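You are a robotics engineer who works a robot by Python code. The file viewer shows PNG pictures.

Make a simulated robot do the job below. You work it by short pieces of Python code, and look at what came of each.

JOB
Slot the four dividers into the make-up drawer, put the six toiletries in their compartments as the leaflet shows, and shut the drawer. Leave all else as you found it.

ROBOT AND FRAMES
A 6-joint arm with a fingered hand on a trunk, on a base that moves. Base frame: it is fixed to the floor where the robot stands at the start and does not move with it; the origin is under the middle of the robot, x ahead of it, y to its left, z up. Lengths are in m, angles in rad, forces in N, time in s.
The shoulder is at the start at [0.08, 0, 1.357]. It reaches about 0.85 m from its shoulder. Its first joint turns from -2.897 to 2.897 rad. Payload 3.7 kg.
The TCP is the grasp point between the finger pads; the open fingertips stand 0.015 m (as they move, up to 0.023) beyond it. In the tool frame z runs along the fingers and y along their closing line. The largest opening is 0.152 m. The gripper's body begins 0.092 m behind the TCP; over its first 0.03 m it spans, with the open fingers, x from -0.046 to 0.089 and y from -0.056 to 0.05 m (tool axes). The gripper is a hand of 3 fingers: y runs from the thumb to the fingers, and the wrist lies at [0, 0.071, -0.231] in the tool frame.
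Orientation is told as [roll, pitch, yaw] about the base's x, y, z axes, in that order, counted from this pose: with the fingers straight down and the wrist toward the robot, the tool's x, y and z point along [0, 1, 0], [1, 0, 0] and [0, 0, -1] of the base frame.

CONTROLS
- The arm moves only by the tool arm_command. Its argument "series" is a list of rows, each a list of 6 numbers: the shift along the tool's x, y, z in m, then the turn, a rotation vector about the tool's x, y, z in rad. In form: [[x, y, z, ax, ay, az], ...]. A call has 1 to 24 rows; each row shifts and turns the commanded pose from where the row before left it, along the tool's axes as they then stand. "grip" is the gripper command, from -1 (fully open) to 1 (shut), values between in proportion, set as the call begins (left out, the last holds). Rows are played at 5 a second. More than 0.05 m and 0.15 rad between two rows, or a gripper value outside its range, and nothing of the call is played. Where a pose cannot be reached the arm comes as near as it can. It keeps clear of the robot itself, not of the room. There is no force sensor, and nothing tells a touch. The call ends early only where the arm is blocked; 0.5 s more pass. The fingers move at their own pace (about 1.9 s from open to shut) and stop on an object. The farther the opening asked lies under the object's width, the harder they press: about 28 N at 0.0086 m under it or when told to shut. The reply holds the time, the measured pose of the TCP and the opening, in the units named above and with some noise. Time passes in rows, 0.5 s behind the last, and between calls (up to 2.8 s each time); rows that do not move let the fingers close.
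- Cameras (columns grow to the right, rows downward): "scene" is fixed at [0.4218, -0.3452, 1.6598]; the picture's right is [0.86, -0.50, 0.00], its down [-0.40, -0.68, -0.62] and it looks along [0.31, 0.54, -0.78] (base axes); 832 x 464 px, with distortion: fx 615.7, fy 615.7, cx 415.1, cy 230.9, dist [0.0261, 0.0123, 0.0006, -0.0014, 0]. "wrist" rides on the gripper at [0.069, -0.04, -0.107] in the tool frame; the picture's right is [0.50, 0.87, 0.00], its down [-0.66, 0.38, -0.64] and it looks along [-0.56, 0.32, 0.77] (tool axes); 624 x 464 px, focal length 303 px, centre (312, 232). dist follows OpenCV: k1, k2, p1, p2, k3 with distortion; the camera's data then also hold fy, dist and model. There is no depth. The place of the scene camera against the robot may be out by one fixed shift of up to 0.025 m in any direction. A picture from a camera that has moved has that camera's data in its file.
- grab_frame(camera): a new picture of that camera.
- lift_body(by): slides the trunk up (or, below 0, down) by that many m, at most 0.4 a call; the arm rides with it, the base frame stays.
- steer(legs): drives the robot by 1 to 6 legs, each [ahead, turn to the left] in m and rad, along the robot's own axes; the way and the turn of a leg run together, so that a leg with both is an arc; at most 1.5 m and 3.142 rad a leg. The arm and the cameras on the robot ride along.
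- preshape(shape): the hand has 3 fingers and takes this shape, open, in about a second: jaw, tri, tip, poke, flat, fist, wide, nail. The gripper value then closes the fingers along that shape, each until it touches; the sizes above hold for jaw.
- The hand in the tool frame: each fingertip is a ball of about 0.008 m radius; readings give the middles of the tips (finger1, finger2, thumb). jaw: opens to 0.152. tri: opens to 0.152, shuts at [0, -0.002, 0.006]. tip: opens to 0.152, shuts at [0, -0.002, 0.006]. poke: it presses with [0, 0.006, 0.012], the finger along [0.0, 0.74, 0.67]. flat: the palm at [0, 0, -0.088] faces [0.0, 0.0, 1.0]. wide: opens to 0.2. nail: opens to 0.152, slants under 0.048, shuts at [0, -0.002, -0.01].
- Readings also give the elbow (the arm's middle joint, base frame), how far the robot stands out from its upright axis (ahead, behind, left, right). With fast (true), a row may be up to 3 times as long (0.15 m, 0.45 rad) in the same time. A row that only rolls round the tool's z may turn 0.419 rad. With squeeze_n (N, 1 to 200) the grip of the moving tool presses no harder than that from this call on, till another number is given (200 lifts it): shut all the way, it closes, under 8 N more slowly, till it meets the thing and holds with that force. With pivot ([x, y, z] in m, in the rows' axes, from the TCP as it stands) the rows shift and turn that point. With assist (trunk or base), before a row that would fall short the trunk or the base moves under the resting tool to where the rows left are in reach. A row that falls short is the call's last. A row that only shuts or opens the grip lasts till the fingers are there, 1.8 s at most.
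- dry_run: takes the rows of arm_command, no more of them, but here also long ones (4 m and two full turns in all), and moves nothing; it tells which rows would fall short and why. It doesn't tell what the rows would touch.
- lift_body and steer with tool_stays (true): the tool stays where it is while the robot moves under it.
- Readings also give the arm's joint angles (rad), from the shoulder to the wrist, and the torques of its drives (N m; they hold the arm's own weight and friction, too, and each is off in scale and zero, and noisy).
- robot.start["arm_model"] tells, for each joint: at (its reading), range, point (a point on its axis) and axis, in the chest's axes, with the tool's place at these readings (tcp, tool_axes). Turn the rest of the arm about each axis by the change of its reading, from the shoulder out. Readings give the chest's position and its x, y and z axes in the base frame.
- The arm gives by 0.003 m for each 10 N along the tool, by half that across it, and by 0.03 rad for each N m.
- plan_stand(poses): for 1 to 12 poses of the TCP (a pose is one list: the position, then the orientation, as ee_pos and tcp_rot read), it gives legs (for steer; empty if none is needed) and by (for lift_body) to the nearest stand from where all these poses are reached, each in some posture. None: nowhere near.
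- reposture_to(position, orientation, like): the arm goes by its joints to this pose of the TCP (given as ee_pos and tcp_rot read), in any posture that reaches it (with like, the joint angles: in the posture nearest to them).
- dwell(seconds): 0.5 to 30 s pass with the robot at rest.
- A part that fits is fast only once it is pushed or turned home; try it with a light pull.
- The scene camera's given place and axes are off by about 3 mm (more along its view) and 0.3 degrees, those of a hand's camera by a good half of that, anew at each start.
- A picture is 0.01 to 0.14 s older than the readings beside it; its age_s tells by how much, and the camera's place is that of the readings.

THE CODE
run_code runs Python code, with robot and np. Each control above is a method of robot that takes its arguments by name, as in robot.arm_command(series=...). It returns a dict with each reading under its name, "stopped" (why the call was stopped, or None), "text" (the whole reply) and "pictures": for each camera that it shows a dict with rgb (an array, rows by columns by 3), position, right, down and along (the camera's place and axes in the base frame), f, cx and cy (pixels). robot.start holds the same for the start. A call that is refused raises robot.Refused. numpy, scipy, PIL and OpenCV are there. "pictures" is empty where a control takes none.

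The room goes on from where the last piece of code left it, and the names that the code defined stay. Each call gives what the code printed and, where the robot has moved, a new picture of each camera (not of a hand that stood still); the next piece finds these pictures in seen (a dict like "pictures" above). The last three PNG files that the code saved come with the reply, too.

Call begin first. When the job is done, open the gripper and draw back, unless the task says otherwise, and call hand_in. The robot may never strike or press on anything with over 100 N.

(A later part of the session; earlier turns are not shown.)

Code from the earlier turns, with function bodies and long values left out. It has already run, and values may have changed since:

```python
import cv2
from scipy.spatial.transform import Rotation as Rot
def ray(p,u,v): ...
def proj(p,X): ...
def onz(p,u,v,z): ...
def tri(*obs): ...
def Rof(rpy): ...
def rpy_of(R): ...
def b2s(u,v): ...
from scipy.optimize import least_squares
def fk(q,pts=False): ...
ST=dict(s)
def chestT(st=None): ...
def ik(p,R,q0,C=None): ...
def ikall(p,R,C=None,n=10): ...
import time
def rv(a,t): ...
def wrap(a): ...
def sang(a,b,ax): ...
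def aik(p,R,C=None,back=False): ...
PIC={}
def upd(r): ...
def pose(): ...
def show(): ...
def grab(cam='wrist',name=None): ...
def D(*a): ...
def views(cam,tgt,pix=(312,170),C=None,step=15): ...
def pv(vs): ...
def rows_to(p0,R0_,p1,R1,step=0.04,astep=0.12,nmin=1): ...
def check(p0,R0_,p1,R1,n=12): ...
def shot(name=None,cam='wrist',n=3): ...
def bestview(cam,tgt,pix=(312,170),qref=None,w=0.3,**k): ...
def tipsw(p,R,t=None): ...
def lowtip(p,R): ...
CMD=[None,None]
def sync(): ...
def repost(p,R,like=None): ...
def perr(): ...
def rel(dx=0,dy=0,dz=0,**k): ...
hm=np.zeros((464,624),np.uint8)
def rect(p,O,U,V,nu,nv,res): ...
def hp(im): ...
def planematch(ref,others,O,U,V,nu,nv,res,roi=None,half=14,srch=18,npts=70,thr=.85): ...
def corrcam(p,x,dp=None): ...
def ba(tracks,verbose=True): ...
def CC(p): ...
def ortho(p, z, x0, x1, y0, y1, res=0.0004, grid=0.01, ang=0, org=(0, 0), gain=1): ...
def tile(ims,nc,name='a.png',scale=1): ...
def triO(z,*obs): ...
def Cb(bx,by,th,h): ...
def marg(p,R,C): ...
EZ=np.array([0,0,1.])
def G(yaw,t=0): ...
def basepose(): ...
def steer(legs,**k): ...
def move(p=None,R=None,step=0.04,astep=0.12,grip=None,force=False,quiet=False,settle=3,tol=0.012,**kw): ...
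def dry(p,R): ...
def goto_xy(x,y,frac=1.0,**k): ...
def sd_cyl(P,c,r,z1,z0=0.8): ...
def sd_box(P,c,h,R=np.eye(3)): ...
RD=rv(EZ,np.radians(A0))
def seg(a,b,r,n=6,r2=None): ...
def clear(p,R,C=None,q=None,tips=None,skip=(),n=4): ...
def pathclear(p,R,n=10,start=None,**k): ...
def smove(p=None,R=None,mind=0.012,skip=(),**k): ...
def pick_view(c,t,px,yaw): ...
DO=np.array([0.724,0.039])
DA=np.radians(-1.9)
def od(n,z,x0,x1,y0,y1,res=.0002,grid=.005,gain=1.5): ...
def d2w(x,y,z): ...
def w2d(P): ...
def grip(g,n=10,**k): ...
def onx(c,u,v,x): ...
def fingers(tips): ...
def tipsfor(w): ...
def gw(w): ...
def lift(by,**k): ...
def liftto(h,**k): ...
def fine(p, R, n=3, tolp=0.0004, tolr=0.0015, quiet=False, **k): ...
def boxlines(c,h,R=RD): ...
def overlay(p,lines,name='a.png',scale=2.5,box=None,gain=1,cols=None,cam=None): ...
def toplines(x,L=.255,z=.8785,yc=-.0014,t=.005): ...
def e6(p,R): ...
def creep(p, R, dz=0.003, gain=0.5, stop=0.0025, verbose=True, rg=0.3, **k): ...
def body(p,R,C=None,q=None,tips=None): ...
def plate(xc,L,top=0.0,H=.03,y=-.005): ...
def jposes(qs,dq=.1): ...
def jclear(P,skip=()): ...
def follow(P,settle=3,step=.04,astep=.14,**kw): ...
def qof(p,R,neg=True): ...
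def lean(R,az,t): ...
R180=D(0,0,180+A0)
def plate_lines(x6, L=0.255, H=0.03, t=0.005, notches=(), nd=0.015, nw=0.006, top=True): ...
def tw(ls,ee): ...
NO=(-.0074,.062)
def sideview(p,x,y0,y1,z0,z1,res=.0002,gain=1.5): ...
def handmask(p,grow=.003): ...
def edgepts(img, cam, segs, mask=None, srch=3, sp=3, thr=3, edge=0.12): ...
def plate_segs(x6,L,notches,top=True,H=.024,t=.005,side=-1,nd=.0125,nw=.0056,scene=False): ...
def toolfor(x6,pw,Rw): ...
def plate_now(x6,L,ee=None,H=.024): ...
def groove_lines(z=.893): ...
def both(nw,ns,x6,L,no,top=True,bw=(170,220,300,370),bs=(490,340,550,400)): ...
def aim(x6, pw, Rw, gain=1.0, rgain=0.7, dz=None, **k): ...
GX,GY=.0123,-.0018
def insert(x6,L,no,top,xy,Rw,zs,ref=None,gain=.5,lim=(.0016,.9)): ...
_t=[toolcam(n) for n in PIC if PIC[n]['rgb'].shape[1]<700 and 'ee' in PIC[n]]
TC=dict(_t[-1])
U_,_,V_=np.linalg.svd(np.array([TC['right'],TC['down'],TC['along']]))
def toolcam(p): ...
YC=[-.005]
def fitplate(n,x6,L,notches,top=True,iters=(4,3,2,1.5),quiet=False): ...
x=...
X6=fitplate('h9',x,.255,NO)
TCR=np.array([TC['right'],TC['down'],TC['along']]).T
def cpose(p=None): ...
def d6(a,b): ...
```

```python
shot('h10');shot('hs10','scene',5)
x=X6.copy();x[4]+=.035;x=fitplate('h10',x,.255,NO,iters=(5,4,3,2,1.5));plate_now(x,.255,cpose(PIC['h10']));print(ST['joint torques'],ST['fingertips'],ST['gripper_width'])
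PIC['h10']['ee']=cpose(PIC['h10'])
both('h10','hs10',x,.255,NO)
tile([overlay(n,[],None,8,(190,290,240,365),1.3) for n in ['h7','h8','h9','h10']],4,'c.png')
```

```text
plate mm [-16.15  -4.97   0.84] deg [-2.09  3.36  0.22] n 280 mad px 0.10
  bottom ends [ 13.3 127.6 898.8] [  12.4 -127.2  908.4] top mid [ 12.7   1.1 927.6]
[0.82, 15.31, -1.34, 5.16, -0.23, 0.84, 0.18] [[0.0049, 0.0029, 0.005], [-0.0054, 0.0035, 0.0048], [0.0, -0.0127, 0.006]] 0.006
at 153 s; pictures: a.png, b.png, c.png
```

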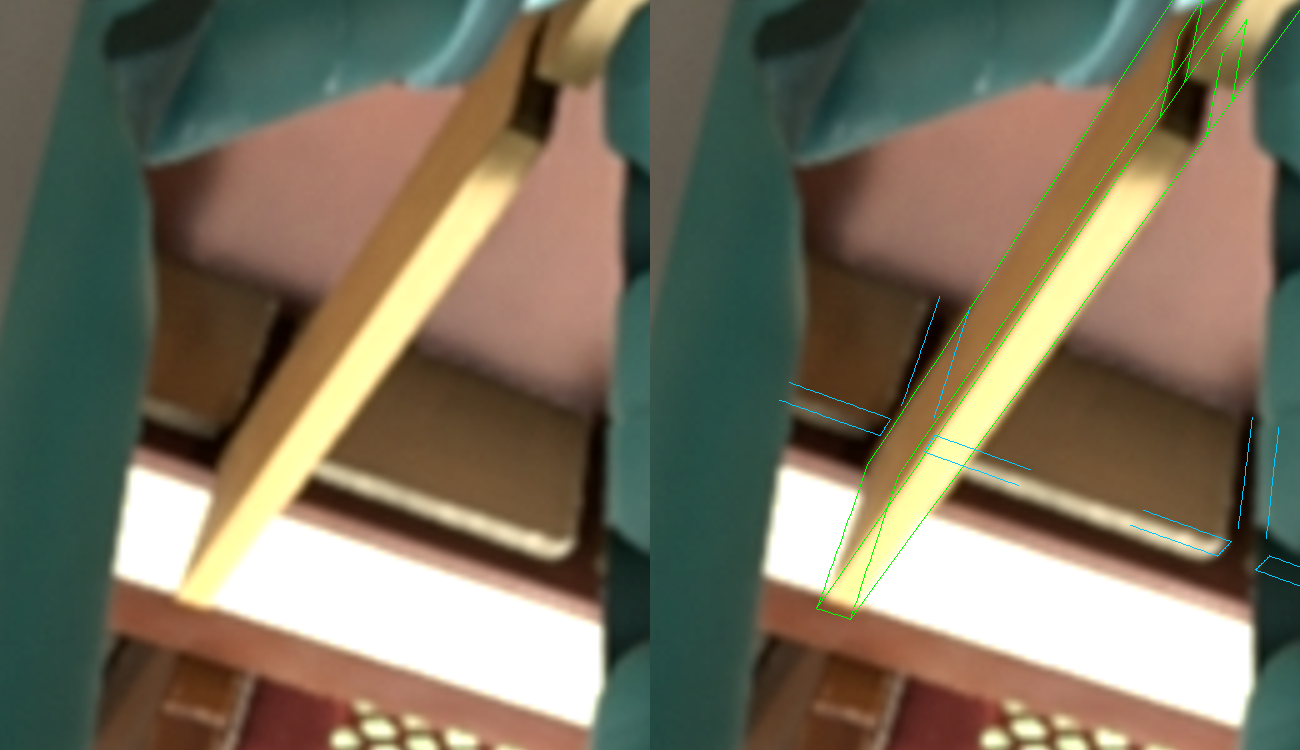

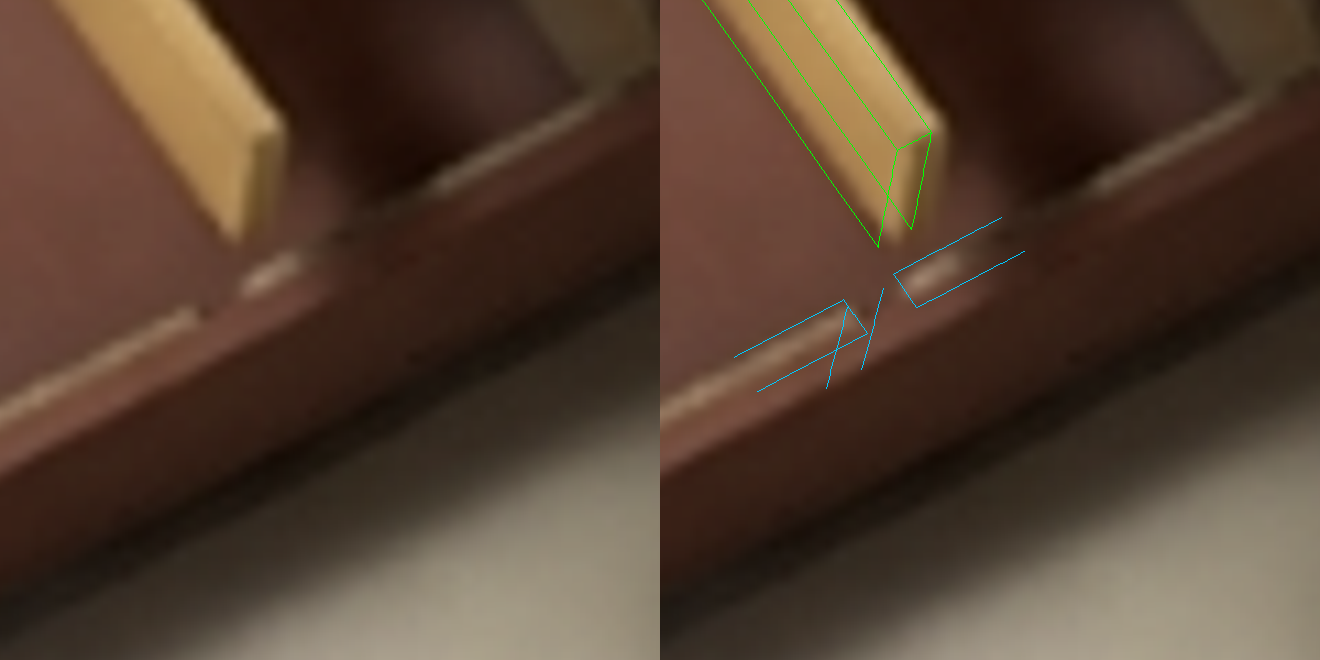

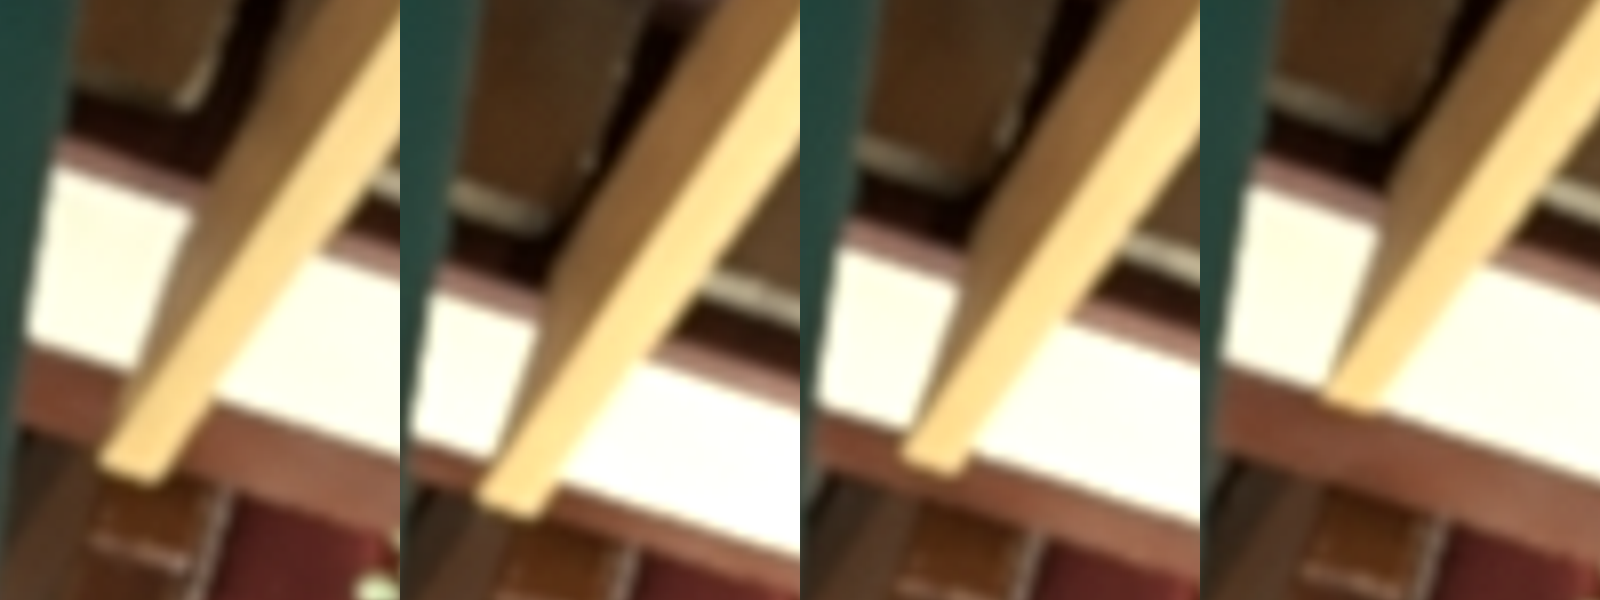

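```python
DP0=dict(y0=-.0016,wi=.1294,tw=.005,tl=.005,zw=.899,zl=.893,zf=.865,xb=.0855,tb=.008,xf=-.090,g1=.012,g2=-.048,c1=.006,c2=-.0638,gw=.0056,gm=.0085,ang=0.)
def dmodel(P):
    y0,wi,tw_,tl,zw,zl,zf,xb,tb,xf,g1,g2,c1,c2,gw_,gm,ang=[P[k] for k in DP0]
    S=[];B=[]
    for s in(-1,1):
        yi=y0+s*wi;yo=yi+s*tw_;yl=yi-s*tl
        S+=[((xf+.005,yi,zw),(xb-.003,yi,zw)),((xf+.005,yo,zw),(xb+.01,yo,zw))]
        B.append(((xf,min(yi,yo),zf-.006),(xb+.025,max(yi,yo),zw)))
        xs=[xf+tl,g2,g1,xb-tl]
        for i in range(3):
            a=xs[i]+(gm/2 if i else .002);b=xs[i+1]-(gm/2 if i<2 else .002)
            S+=[((a+.001,yl,zl),(b-.001,yl,zl)),((a+.001,yi,zl),(b-.001,yi,zl)),((a+.001,yl,zf),(b-.001,yl,zf))]
            B.append(((a,min(yi,yl),zf),(b,max(yi,yl),zl)))
        for g in(g1,g2):
            for u in(-1,1): S+=[((g+u*gw_/2,yl,zf+.002),(g+u*gw_/2,yl,zl-.005)),((g+u*gm/2,yl,zl),(g+u*gm/2,yi,zl))]
    for s,xi in((1,xb),(-1,xf)):
        xl=xi-s*tl
        if s>0: S+=[((xi,y0-wi+.003,zw),(xi,y0+wi-.003,zw)),((xi+tb,y0-wi+.003,zw),(xi+tb,y0+wi-.003,zw))];B.append(((xi,y0-wi,zf),(xi+tb,y0+wi,zw)))
        else: B.append(((xi-.012,y0-.145,.86),(xi,y0+.145,.94)))
        ys=[y0-wi+tl,c2,c1,y0+wi-tl]
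        for i in range(3):
            a=ys[i]+(gm/2 if i else .002);b=ys[i+1]-(gm/2 if i<2 else .002)
            S+=[((xl,a+.001,zl),(xl,b-.001,zl)),((xi,a+.001,zl),(xi,b-.001,zl)),((xl,a+.001,zf),(xl,b-.001,zf))]
            B.append(((min(xi,xl),a,zf),(max(xi,xl),b,zl)))
        for g in(c1,c2):
            for u in(-1,1): S+=[((xl,g+u*gw_/2,zf+.002),(xl,g+u*gw_/2,zl-.005)),((xl,g+u*gm/2,zl),(xi,g+u*gm/2,zl))]
    S=np.array(S);Rr=rv(EZ,DA+ang);Sw=S@Rr.T+np.r_[DO,0]
    return Sw,np.array(B),Rr
def visible(Xw,camp,B,Rr):
    X=(Xw-np.r_[DO,0])@Rr;c=(camp-np.r_[DO,0])@Rr;d=c-X;d/=np.linalg.norm(d,axis=1)[:,None];o=X+d*.0012;ok=np.ones(len(X),bool)
    for lo,hi in B:
        t1=(lo+1e-4-o)/d;t2=(hi-1e-4-o)/d;tn=np.minimum(t1,t2).max(1);tf=np.maximum(t1,t2).min(1);ok&=~((tf>tn)&(tf>0))
    return ok
def platemask(n,x6,L):
    m=np.zeros((464,624),np.uint8);P=np.array([x for l in plate_lines(x6,L=L+.004,H=.026,t=.009) for x in np.linspace(*l,12)])
    P=P[(P-TC['position'])@TC['along']>.03];cv2.fillConvexPoly(m,cv2.convexHull(proj(TC,P).astype(np.int32)),1);return m
def dobs(n,cam,P,sr,extra=None,mask=None):
    Sw,B,Rr=dmodel(P);p=PIC[n]
    if mask is None and p['rgb'].shape[1]<700: mask=hm if p['tips'][0,0]>.06 else handmask(n)
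    if extra is not None: mask=mask|extra
    E=edgepts(p['rgb'],cam,Sw,mask,sr,sp=7,thr=6,edge=.25)
    K=np.array([e[0] for e in E]);T=np.array([e[1] for e in E])[:,None];U=np.array([e[2] for e in E]);N=np.array([e[3] for e in E])
    X=Sw[K,0]*(1-T)+Sw[K,1]*T;ok=visible(X,cam['position'],B,Rr)
    return K[ok],T[ok],U[ok],N[ok]
vn=['g1','g3','d1','d2','d3','e1','l2','h0','h7','h8','h10','s0']
EXM={n:platemask(n,X6,.255) for n in['h7','h8','h10']}
keys=list(DP0);xp=np.array([DP0[k] for k in keys]);dv=np.zeros((len(vn),6));t0=time.time()
def pcam(n,d): return corrcam(CC(n),np.zeros(6),d)
for sr in(2.5,2,1.5):
    P=dict(zip(keys,xp));OBS=[dobs(n,pcam(n,dv[i]),P,sr,EXM.get(n)) for i,n in enumerate(vn)];C0=[CC(n) for n in vn]
    def f(x):
        Sw,_,_=dmodel(dict(zip(keys,x[:len(keys)])));d=x[len(keys):].reshape(-1,6);r=[(x[:len(keys)]-np.array(list(DP0.values())))/.004,(d[:,:3]/.0002).ravel(),(d[:,3:]/.0004).ravel()]
        for i,(K,T,U,N) in enumerate(OBS): r.append(((proj(corrcam(C0[i],np.zeros(6),d[i]),Sw[K,0]*(1-T)+Sw[K,1]*T)-U)*N).sum(1)/.5)
        return np.concatenate(r)
    npri=len(keys)+dv.size
    def f2(x):
        r=f(x);e=r[npri:];r[npri:]=np.sign(e)*np.sqrt(np.log1p(e*e))*.5;return r
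    r=least_squares(f2,np.r_[xp,dv.ravel()],x_scale=1e-3,max_nfev=15);xp=r.x[:len(keys)];dv=r.x[len(keys):].reshape(-1,6)
    print({k:round(v*1000,1) for k,v in zip(keys,xp.tolist())},np.median(np.abs(f(r.x)[npri:]))*.5,time.time()-t0)
DP=dict(zip(keys,xp));print({n:(dv[i]*1000).round(1).tolist() for i,n in enumerate(vn)})
Sw,_,_=dmodel(DP)
overlay('g1',Sw,'a.png',3.5,(110,10,500,330),1.6,cam=pcam('g1',dv[0]));overlay('h10',Sw,'b.png',2.4,None,1.4,cam=pcam('h10',dv[10]))
```

```text
{'y0': -1.4, 'wi': 129.0, 'tw': 5.7, 'tl': 4.2, 'zw': 899.0, 'zl': 893.1, 'zf': 865.7, 'xb': 85.3, 'tb': 7.9, 'xf': -89.9, 'g1': 11.7, 'g2': -48.0, 'c1': 6.2, 'c2': -63.5, 'gw': 5.1, 'gm': 6.4, 'ang': -0.9} 0.23999593934196306 5.899416208267212
{'y0': -1.4, 'wi': 129.0, 'tw': 5.7, 'tl': 4.1, 'zw': 898.7, 'zl': 892.9, 'zf': 865.6, 'xb': 85.4, 'tb': 7.9, 'xf': -90.3, 'g1': 11.6, 'g2': -48.0, 'c1': 6.3, 'c2': -63.5, 'gw': 5.0, 'gm': 6.2, 'ang': -0.9} 0.23317270787791589 11.34715723991394
{'y0': -1.3, 'wi': 129.1, 'tw': 5.7, 'tl': 4.1, 'zw': 898.7, 'zl': 892.8, 'zf': 865.5, 'xb': 85.4, 'tb': 7.9, 'xf': -90.5, 'g1': 11.7, 'g2': -48.0, 'c1': 6.3, 'c2': -63.5, 'gw': 5.0, 'gm': 6.0, 'ang': -0.9} 0.2168949647933159 16.20971989631653
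{'g1': [0.3, 0.1, 0.5, 0.2, -0.5, -0.2], 'g3': [0.1, 0.0, -0.6, 0.3, 0.1, -0.1], 'd1': [-0.0, -0.2, -0.3, -0.3, 0.3, -0.1], 'd2': [0.3, -0.1, 0.3, -0.2, -0.6, -0.1], 'd3': [-0.2, 0.0, -0.1, 0.0, 0.4, -0.1], 'e1': [-0.1, 0.6, 0.1, 0.8, 0.1, 0.4], 'l2': [0.0, -0.1, -0.0, -0.2, 0.0, -0.0], 'h0': [0.5, -0.0, 0.5, -0.2, -1.0, 0.2], 'h7': [-0.3, 0.1, 0.2, 0.1, 0.3, 0.1], 'h8': [-0.1, -0.1, -0.8, -0.4, -0.2, 0.3], 'h10': [-0.3, -0.3, 0.2, -0.4, 0.3, 0.0], 's0': [-0.1, 0.0, -0.0, 0.0, 0.4, 0.3]}
at 153 s; pictures: a.png, b.png
```

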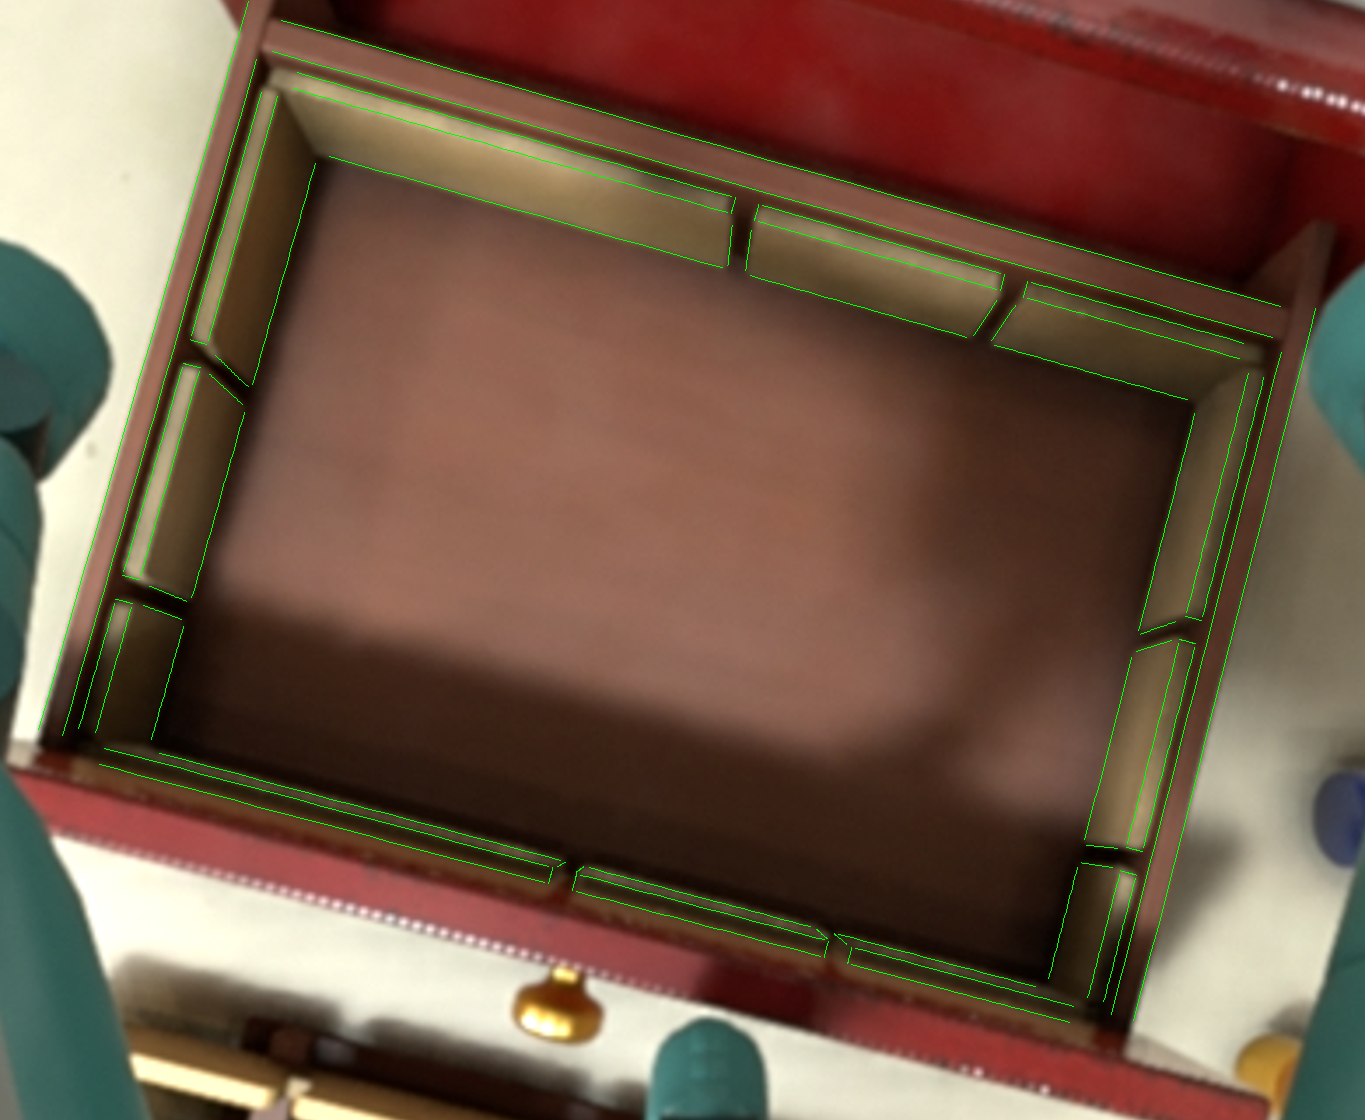

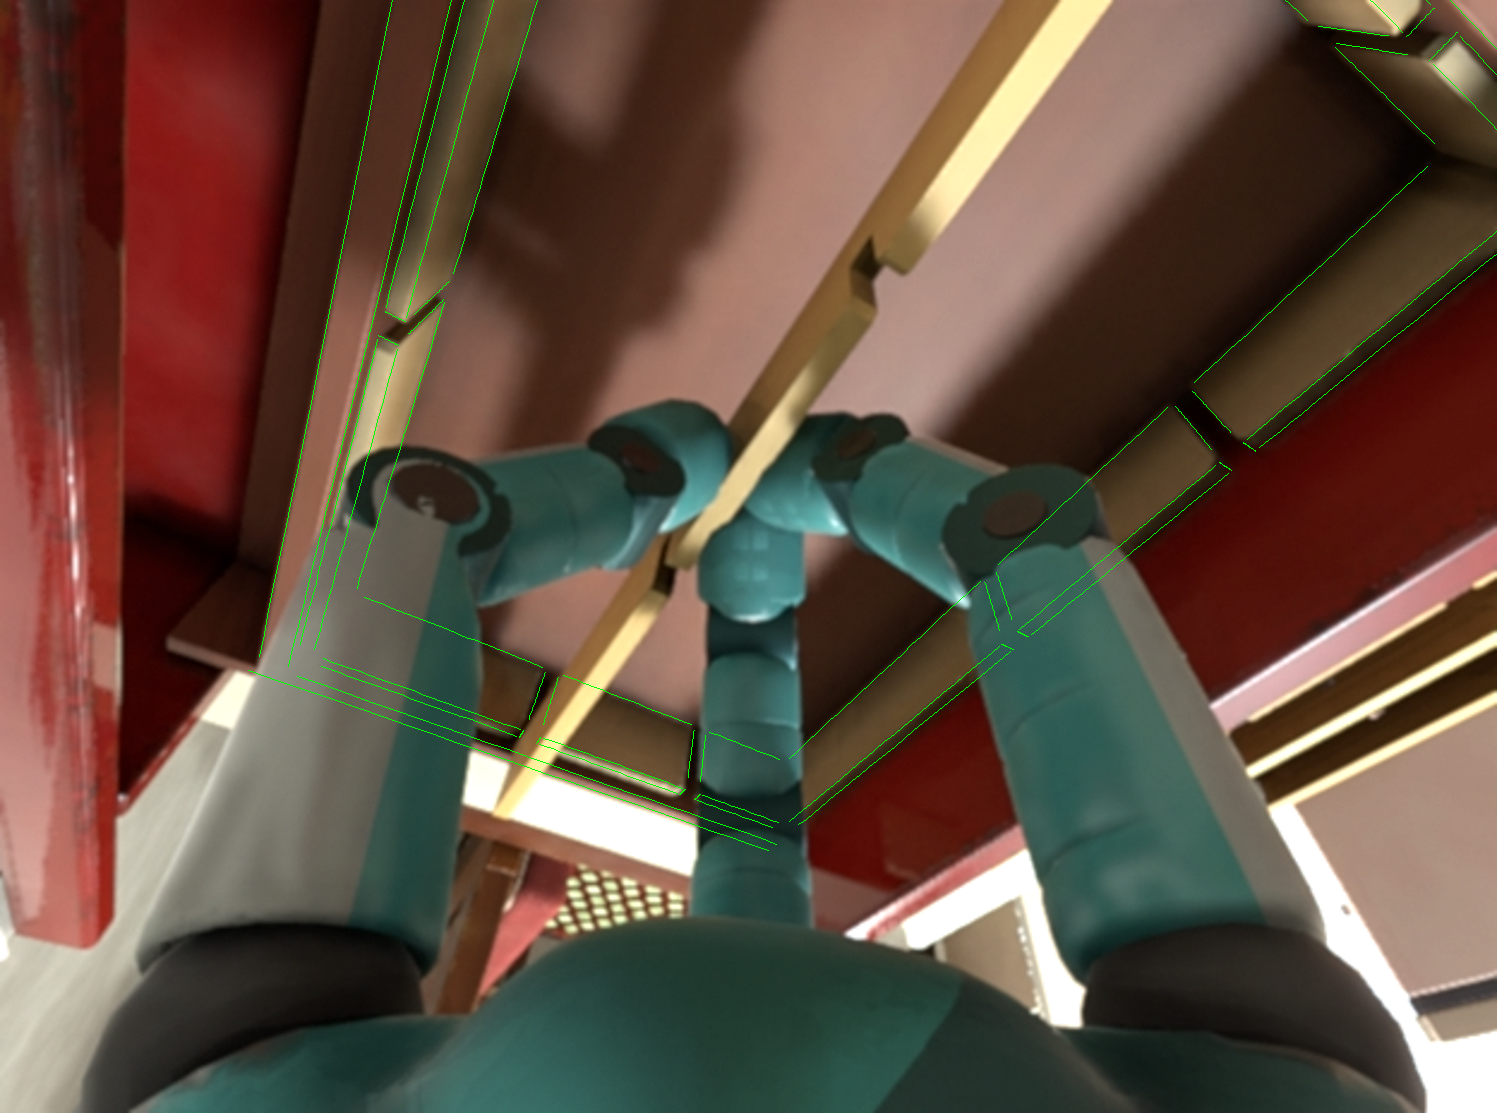

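```python
DS,DB,DRr=dmodel(DP)
def locate(n,extra=None,quiet=True):
    c0=CC(n);d=np.zeros(6)
    for sr in(3,2,1.5):
        K,T,U,N=dobs(n,corrcam(c0,np.zeros(6),d),DP,sr,extra);X=DS[K,0]*(1-T)+DS[K,1]*T
        f=lambda d:np.r_[((proj(corrcam(c0,np.zeros(6),d),X)-U)*N).sum(1)/.5,d[:3]/.0005,d[3:]/.001]
        r=least_squares(f,d,x_scale=1e-3,loss='soft_l1');d=r.x
    if not quiet: print('locate',(d*1000).round(1),len(K))
    c=corrcam(c0,np.zeros(6),d);Rc=np.array([c['right'],c['down'],c['along']]).T;U_,_,V_=np.linalg.svd(Rc);R=U_@V_@TCR.T
    return c['position']-R@TC['position'],R
for n in['h7','h8','h9','h10']:
    x0=X6.copy()
    if n=='h10': x0[4]+=.035
    if n=='h8': x0[4]-=.03
    x=fitplate(n,x0,.255,NO);ee=locate(n,platemask(n,x,.255),False);plate_now(x,.255,ee)
```

```text
plate mm [-15.94  -4.93   0.25] deg [-2.58  0.92  0.13] n 278 mad px 0.11
locate [-0.3 -0.9  0.3  1.4  0.8  0.2] 270
  bottom ends [ 10.5 127.2 906. ] [  11.1 -127.8  903.3] top mid [ 11.2  -0.6 928.7]
plate mm [-15.55  -5.14  -0.57] deg [-2.32 -0.68  0.54] n 281 mad px 0.12
locate [ 0.   1.7 -0.8 -3.4 -0.3  0.8] 324
  bottom ends [ 13.2 127.1 897.8] [  10.6 -127.8  891.1] top mid [ 11.9  -1.  918.4]
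plate mm [-15.8   -5.01   0.14] deg [-2.33  1.11  0.22] n 282 mad px 0.10
locate [-0.   1.1  0.2 -3.6  1.1 -0.2] 299
  bottom ends [ 13.1 127.1 897.6] [  12.  -127.9  898.7] top mid [ 12.6  -0.3 922.2]
plate mm [-16.15  -4.97   0.84] deg [-2.09  3.35  0.22] n 279 mad px 0.10
locate [-0.3  0.5  0.6 -6.8  0.7 -0.9] 294
  bottom ends [ 13.1 127.2 897.9] [  12.  -127.6  909.3] top mid [ 12.4   0.9 927.6]
at 153 s; pictures: none, as the robot has not moved
```

```python
PL=dict(L=.255,no=NO,top=True,x=x.copy())
def look(name='tmp',quiet=False):
    shot(name,n=2);x=fitplate(name,PL['x'],PL['L'],PL['no'],PL['top'],iters=(5,3,2,1.5),quiet=quiet);PL['x']=x
    ee=locate(name,platemask(name,x,PL['L'])|PL.get('mask',0),quiet);PIC[name]['ee']=ee;PL['ee']=ee
    a=plate_now(x,PL['L'],ee);print('  vis-cmd',d6(ee,CMD),'tq',ST['joint torques']);return a
def dmove(dx=0,dy=0,dz=0,rx=0,ry=0,rz=0,about=None,**k):
    # drawer axes, mm and degrees; turns about a point (default: the plate's bottom middle)
    p,R=CMD;x=PL['x']
    c=p+R@(x[:3]+[0,0,.024]) if about is None else about
    Q=Rot.from_rotvec(RD@np.radians([rx,ry,rz])).as_matrix()
    k.setdefault('step',.002)
    move(c+Q@(p-c)+RD@np.array([dx,dy,dz])/1000,Q@R,quiet=True,force=True,astep=.015,settle=4,**k)
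dmove(dy=-2.5);look()
dmove(dz=3);look()
```

```text
plate mm [-16.01  -4.98   0.27] deg [-1.93  1.39  0.23] n 285 mad px 0.13
locate [-0.3  1.9 -0.2 -4.4  0.1  0.9] 317
  bottom ends [ 12.3 125.3 902.6] [  11.3 -129.7  905.1] top mid [ 11.6  -2.  927.8]
  vis-cmd [-1.34  1.43 -1.09 -0.05  0.21  0.22] tq [0.9, 15.03, -1.14, 4.97, -0.36, 0.65, 0.04]
plate mm [-16.01  -5.06   0.06] deg [-1.95  1.29  0.26] n 283 mad px 0.11
locate [-0.1  1.9  0.  -3.8  0.3  1.1] 305
  bottom ends [ 13.4 126.4 906.6] [  12.1 -128.6  908.5] top mid [ 12.6  -0.9 931.5]
  vis-cmd [-0.38  2.48 -0.63 -0.01  0.25  0.2 ] tq [1.21, 14.53, -1.2, 5.19, -0.33, 0.6, 0.05]
at 156 s; pictures: scene, wrist
```

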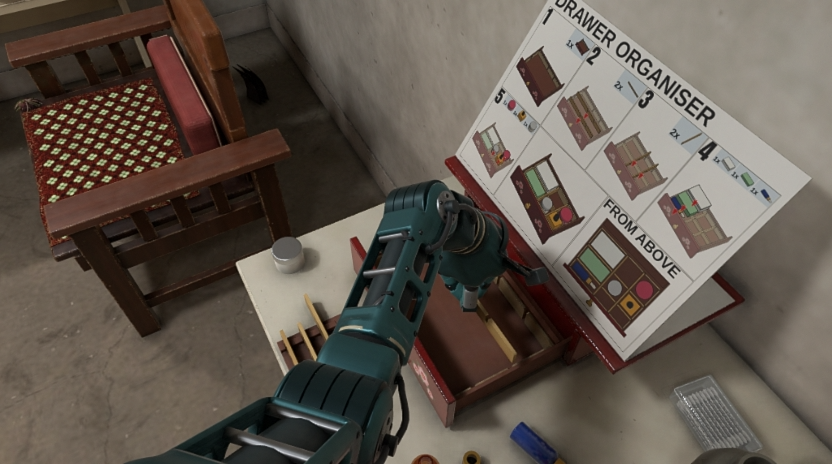

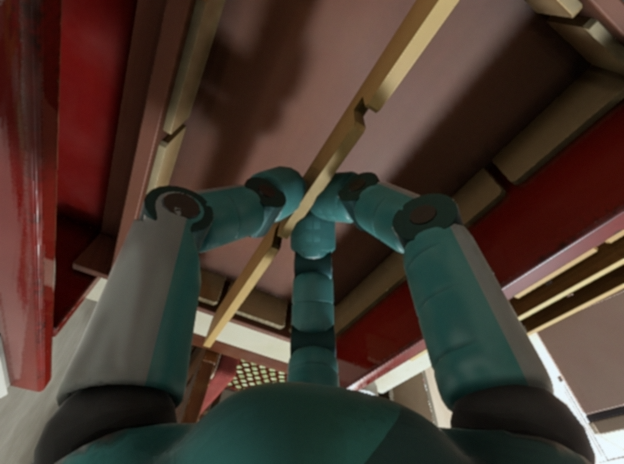

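```python
def servo(tgt,dzs,g=.6,level=True,lim=1.0,long=True):
    # tgt: (x,y) mm of the plate's middle in the drawer frame
    a,b=look(quiet=True);x0=PL['x'].copy()
    for dz in dzs:
        m=(a+b)/2;d=a-b;d=d*np.sign(d[1] if long else d[0]);Lm=PL['L']*1000
        yaw=np.degrees(-d[0]/Lm if long else d[1]/Lm);tilt=np.degrees(d[2]/Lm)
        k=dict(rz=-g*yaw)
        if level: k['rx' if long else 'ry']=(-1 if long else 1)*g*tilt*.7
        dmove(g*(tgt[0]-m[0]),g*(tgt[1]-m[1]),dz,**k)
        a,b=look(quiet=True);dx=PL['x']-x0;print('     in hand: dz %.1f mm, pitch %.2f, yaw %.2f'%(dx[2]*1000,np.degrees(dx[4]),np.degrees(dx[5])))
        if abs(dx[2])>.002 or abs(np.degrees(dx[4]))>lim: print('contact');return False
    return True
servo((11.7,-1.7),[-3,-2,-2,-2,-2,-2])
```

```text
bottom ends [ 13.4 126.5 906.6] [  12.2 -128.5  908.6] top mid [ 12.6  -0.8 931.6]
  vis-cmd [-0.38  2.52 -0.6  -0.02  0.25  0.2 ] tq [1.21, 14.53, -1.2, 5.19, -0.33, 0.6, 0.05]
  bottom ends [ 12.5 124.8 903.6] [  11.3 -130.2  906.1] top mid [ 11.7  -2.5 928.9]
  vis-cmd [-0.65  1.4  -0.02 -0.21  0.29  0.01] tq [1.0, 14.44, -1.45, 5.03, -0.33, 0.6, 0.03]
     in hand: dz 0.3 mm, pitch 0.10, yaw -0.03
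  bottom ends [ 11.7 125.9 902.5] [  12.7 -129.1  902.8] top mid [ 11.9  -1.5 926.7]
  vis-cmd [-0.25  1.8  -0.46 -0.03  0.01  0.38] tq [0.83, 14.12, -1.11, 5.14, -0.31, 0.64, 0.06]
     in hand: dz 0.1 mm, pitch 0.04, yaw -0.02
  bottom ends [ 11.6 123.9 899.1] [  15.4 -131.1  900.7] top mid [ 13.7  -3.4 923.9]
  vis-cmd [ 2.02 -0.13 -0.95 -0.25  1.28  1.1 ] tq [1.15, 14.45, -1.25, 5.14, -0.33, 0.58, 0.09]
     in hand: dz 0.2 mm, pitch 0.12, yaw -0.05
  bottom ends [ 10.4 125.4 897.6] [   9.4 -129.6  898.8] top mid [  9.7  -2.  922.2]
  vis-cmd [-1.07  0.38 -0.54 -0.21  0.06  0.51] tq [1.29, 14.15, -1.19, 5.21, -0.32, 0.6, 0.08]
     in hand: dz 0.4 mm, pitch 0.24, yaw -0.09
  bottom ends [ 12.4 126.1 896.4] [  11.4 -128.9  896.7] top mid [ 11.7  -1.3 920.5]
  vis-cmd [-0.25  0.83 -0.46 -0.29  0.07  0.41] tq [0.91, 14.17, -1.23, 5.14, -0.32, 0.58, 0.07]
     in hand: dz 0.1 mm, pitch 0.07, yaw -0.04
  bottom ends [ 12.4 126.2 894. ] [  11.1 -128.8  893.6] top mid [ 11.5  -1.4 917.8]
  vis-cmd [-0.33  1.07 -1.26 -0.34  0.03  0.25] tq [0.72, 14.43, -1.39, 5.02, -0.36, 0.62, 0.05]
     in hand: dz 0.0 mm, pitch -0.11, yaw 0.01
at 164 s; pictures: scene, wrist
```

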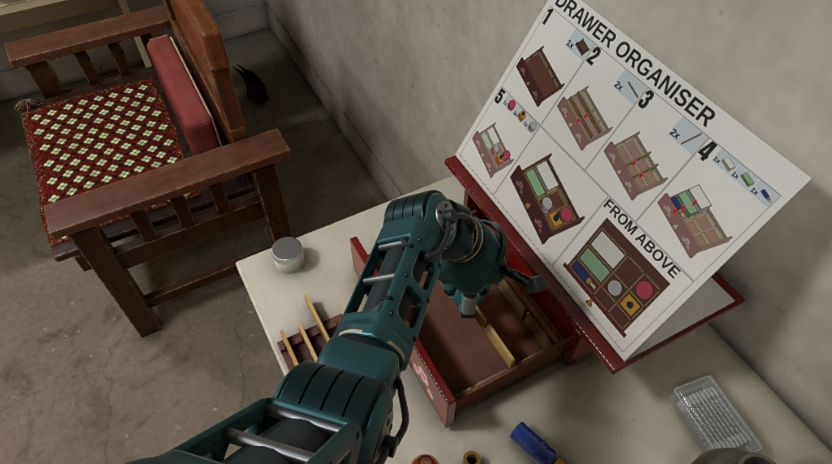

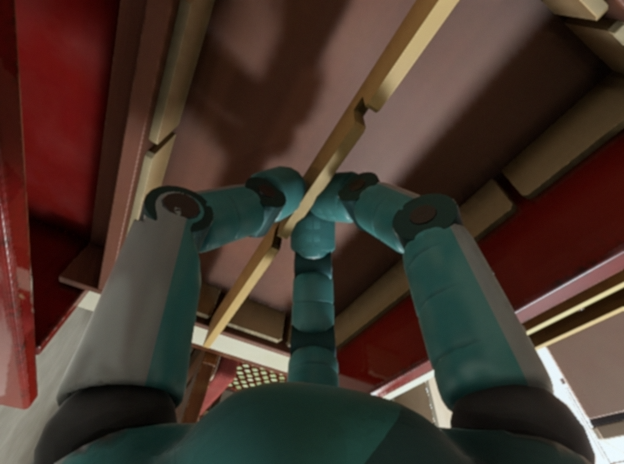

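```python
servo((11.7,-1.6),[-2,-2,-2,-2],g=.3,level=False)
shot('hs','scene',5);both('tmp','hs',PL['x'],.255,NO)
```

```text
bottom ends [ 12.5 126.2 894.2] [  11.1 -128.8  893.5] top mid [ 11.5  -1.3 917.9]
  vis-cmd [-0.32  1.08 -1.26 -0.34  0.03  0.25] tq [0.72, 14.43, -1.39, 5.02, -0.36, 0.62, 0.05]
  bottom ends [ 12.8 125.8 894. ] [  10.8 -129.2  890.7] top mid [ 11.5  -2.  916.4]
  vis-cmd [-0.38  0.63 -0.94 -0.26  0.02  0.15] tq [0.83, 14.19, -1.23, 5.2, -0.32, 0.53, 0.06]
     in hand: dz -0.1 mm, pitch -0.52, yaw 0.15
  bottom ends [ 13.3 126.1 890.3] [  11.3 -128.9  890.5] top mid [ 12.   -1.4 914.4]
  vis-cmd [ 0.1   1.09 -0.81 -0.34  0.07 -0.01] tq [0.83, 14.66, -1.22, 5.11, -0.26, 0.56, 0.05]
     in hand: dz -0.1 mm, pitch 0.19, yaw 0.10
  bottom ends [ 13.3 126.2 888. ] [  11.7 -128.8  888.9] top mid [ 12.3  -1.2 912.4]
  vis-cmd [ 0.45  1.38 -0.93 -0.33  0.07 -0.12] tq [0.91, 14.04, -1.13, 4.89, -0.3, 0.51, 0.04]
     in hand: dz -0.2 mm, pitch 0.37, yaw 0.02
  bottom ends [ 13.3 126.  887.5] [  11.7 -129.   886.5] top mid [ 12.2  -1.6 911. ]
  vis-cmd [ 0.64  1.01 -0.43 -0.09  0.41  0.25] tq [0.8, 13.32, -1.1, 4.19, -0.17, 0.02, -0.05]
     in hand: dz -0.2 mm, pitch 0.17, yaw 0.50
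at 169 s; pictures: scene, wrist, a.png, b.png
```

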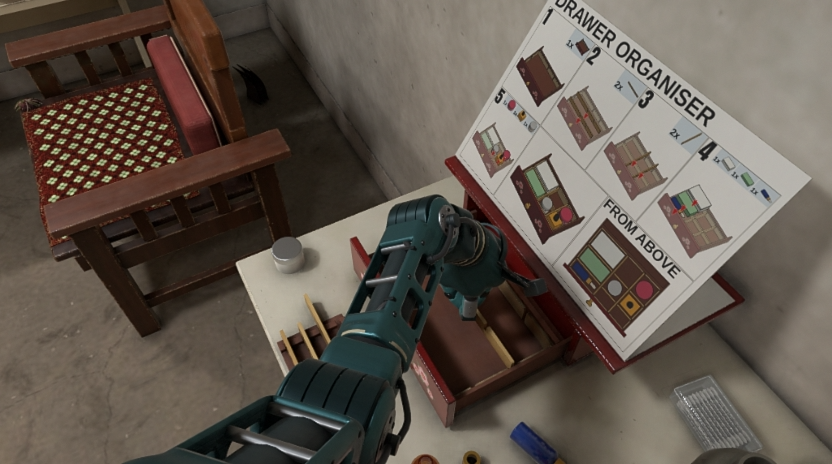

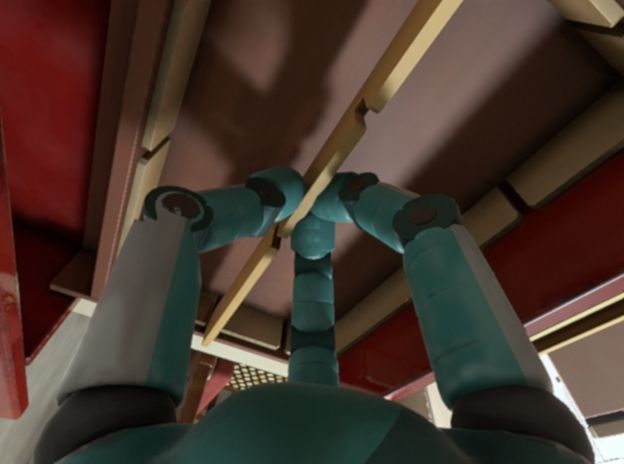

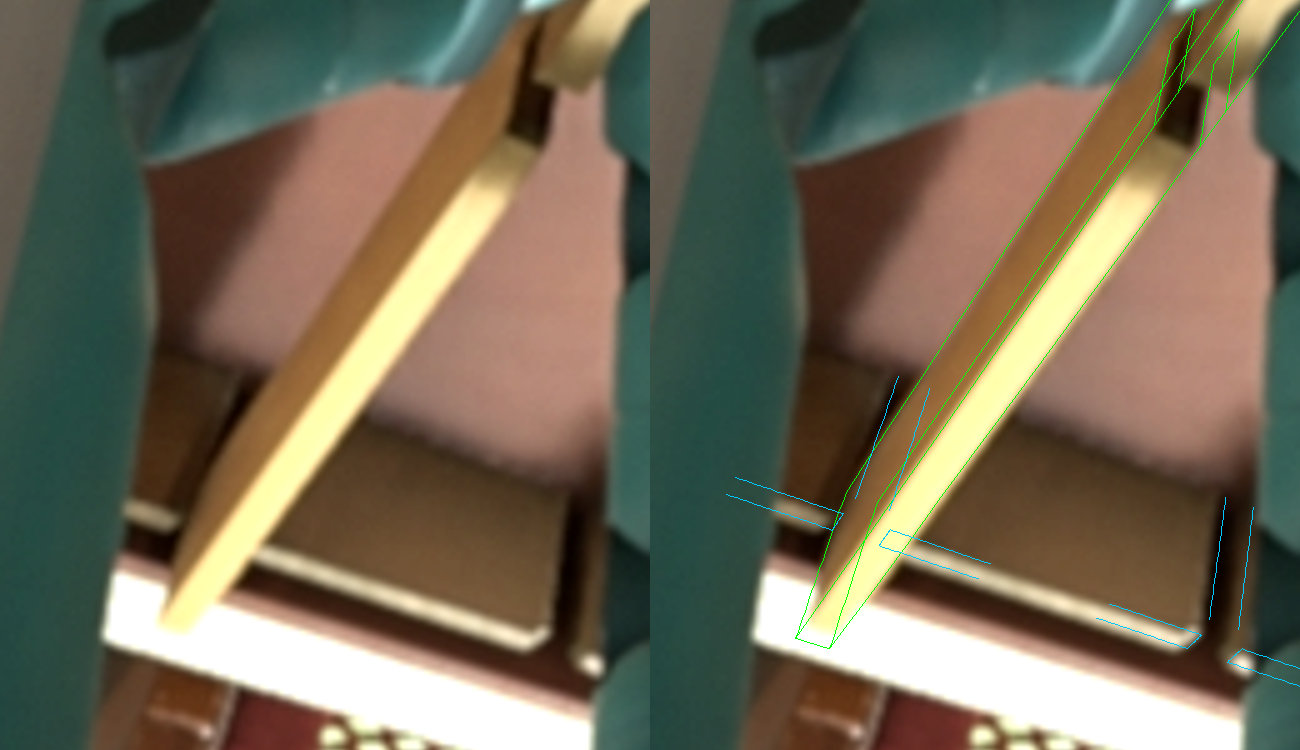

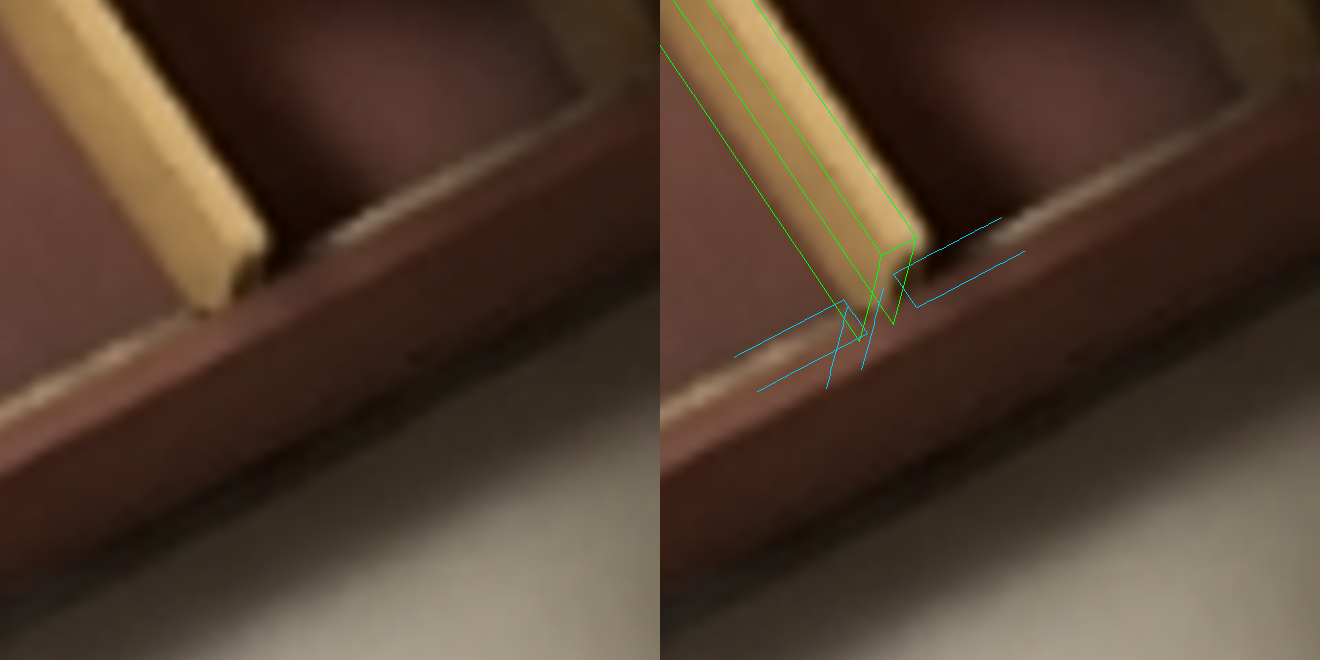

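```python
dmove(dx=.5,dy=0,rz=-.2)
look(quiet=True)
for i in range(5):
    dmove(dz=-3);a,b=look(quiet=True);print('    x',(PL['x'][:3]*1000).round(1),np.degrees(PL['x'][3:]).round(2),ST['fingertips'])
    if ST['joint torques'][1]<9.5 or abs(a[2]-b[2])>6: print('resist');break
```

```text
bottom ends [ 13.3 126.  887.5] [  11.6 -129.   886.2] top mid [ 12.2  -1.6 910.9]
  vis-cmd [ 0.22  0.97 -0.49 -0.09  0.44  0.44] tq [0.83, 12.98, -1.19, 4.27, -0.16, -0.07, -0.06]
  bottom ends [ 13.3 125.8 882.1] [  11.6 -129.1  885.1] top mid [ 12.1  -1.4 907.6]
  vis-cmd [ 0.18  1.16 -0.37 -0.13  0.39  0.43] tq [0.14, 12.79, -1.11, 4.17, 0.07, -0.02, 0.03]
    x [-16.   -5.2   0.2] [-1.43  2.18  0.77] [[0.0049, 0.0029, 0.005], [-0.0052, 0.0027, 0.0041], [0.0, -0.0127, 0.006]]
  bottom ends [ 13.2 126.3 881.3] [  11.8 -128.6  879.8] top mid [ 12.4  -1.3 904.6]
  vis-cmd [ 0.36  1.45 -0.79 -0.07  0.47  0.42] tq [0.04, 13.16, -1.22, 4.33, 0.11, 0.21, 0.14]
    x [-15.8  -5.2  -0.2] [-1.8   1.21  0.71] [[0.0049, 0.0029, 0.005], [-0.0052, 0.0027, 0.0041], [0.0, -0.0127, 0.006]]
  bottom ends [ 13.2 126.3 880.1] [  11.8 -128.7  877.1] top mid [ 12.4  -1.5 902.6]
  vis-cmd [ 0.29  1.28 -0.14 -0.06  0.37  0.42] tq [0.28, 12.32, -1.22, 3.94, 0.09, -0.21, -0.04]
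    x [-15.8  -5.4  -0.5] [-1.98  0.9   0.72] [[0.0049, 0.0029, 0.005], [-0.0052, 0.0027, 0.0041], [0.0, -0.0127, 0.006]]
  bottom ends [ 13.1 126.7 877.4] [  11.9 -128.2  873.6] top mid [ 12.5  -1.1 899.5]
  vis-cmd [ 0.34  1.81 -0.46 -0.07  0.41  0.44] tq [0.12, 13.11, -1.09, 4.26, 0.08, 0.18, 0.11]
    x [-15.7  -5.5  -0.8] [-2.23  0.71  0.71] [[0.0049, 0.0029, 0.005], [-0.0052, 0.0027, 0.0041], [0.0, -0.0127, 0.006]]
  bottom ends [ 17.7 125.9 885. ] [  13.1 -128.6  869.7] top mid [ 13.9  -2.8 901.3]
  vis-cmd [ 0.33  1.65 -0.3  -0.01  0.43  0.39] tq [-0.15, 12.55, -1.12, 3.63, 0.16, -0.15, 0.01]
    x [-14.3  -7.   -5.4] [ 1.29 -1.78  1.53] [[0.0049, 0.0029, 0.005], [-0.0052, 0.0027, 0.0041], [0.0, -0.0127, 0.006]]
resist
at 176 s; pictures: scene, wrist
```

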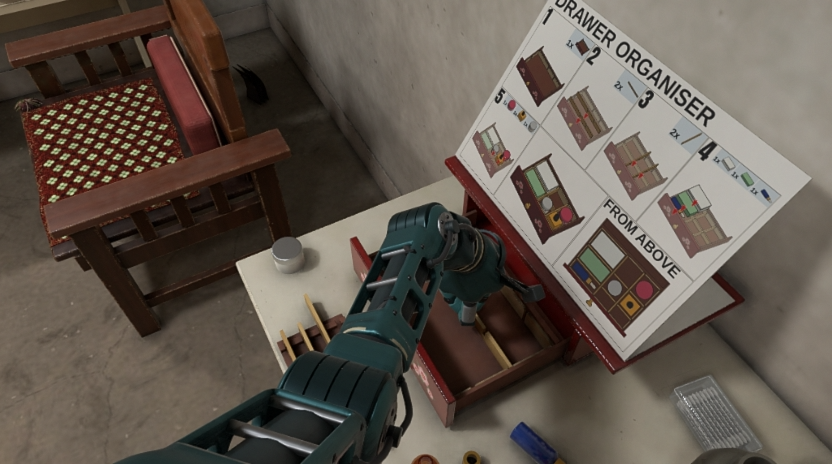

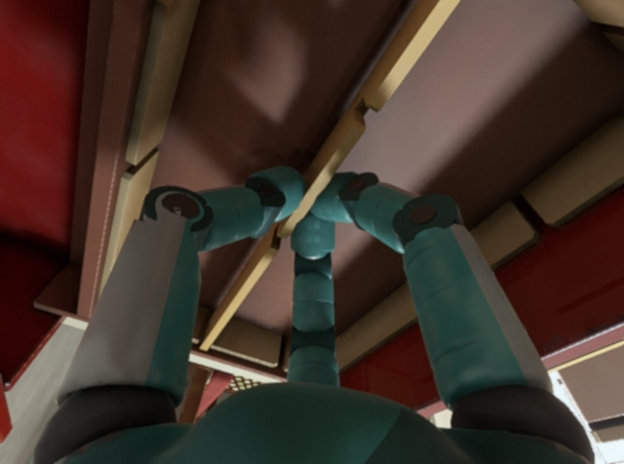

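```python
PL['x']=np.r_[-.0157,-.0054,-.0006,np.radians([-2.1,.8,.7])]
for i in range(7):
    dmove(dz=-2);pm=cpose();print('cmd z %.1f'%(CMD[0][2]*1000),d6(pm,CMD),d6(pose(),CMD)[:3],ST['joint torques'],ST['fingertips'][2])
    if ST['joint torques'][1]<8.5: break
shot('h11');shot('hs','scene',5)
tile([overlay('h11',[],None,5,(170,240,310,380),1.5),overlay('hs',[],None,7,(460,290,560,390),1.5)],2)
```

```text
cmd z 893.5 [ 0.25  1.6  -0.44  0.28  0.2   0.33] [-0.44  1.6  -1.15] [-0.76, 11.58, -1.08, 3.41, 0.41, -0.17, 0.11] [0.0, -0.0127, 0.006]
cmd z 891.5 [-0.6   1.13  0.05  0.2   0.36  0.39] [ 0.06  2.3  -0.85] [-0.19, 12.88, -1.39, 3.92, 0.2, 0.17, 0.15] [0.0, -0.0127, 0.006]
cmd z 889.5 [ 0.12  0.37 -0.77  0.11  0.34  0.4 ] [-0.04  1.8  -1.35] [-0.08, 13.34, -1.34, 3.96, 0.13, 0.21, 0.13] [0.0, -0.0127, 0.006]
cmd z 887.5 [-0.36  2.3   1.09  0.3   0.21  0.42] [-0.04  2.5   0.95] [0.07, 11.46, -1.13, 3.08, 0.18, -0.17, 0.01] [0.0, -0.0127, 0.006]
cmd z 885.5 [0.58 1.68 3.21 0.31 0.04 0.31] [-0.04  2.5   2.65] [0.08, 9.52, -1.2, 1.6, 0.3, -0.19, 0.07] [0.0, -0.0127, 0.006]
cmd z 883.5 [0.7  1.82 4.99 0.29 0.07 0.33] [0.06 2.7  4.45] [0.61, 10.28, -1.38, 2.26, 0.18, 0.52, 0.22] [0.0, -0.0127, 0.006]
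cmd z 881.5 [ 0.72  1.82  6.76  0.4  -0.07  0.36] [-1.24  2.9   6.25] [0.74, 8.56, -1.4, 0.99, 0.22, 0.26, 0.15] [0.0, -0.0127, 0.006]
at 186 s; pictures: scene, wrist, a.png
```

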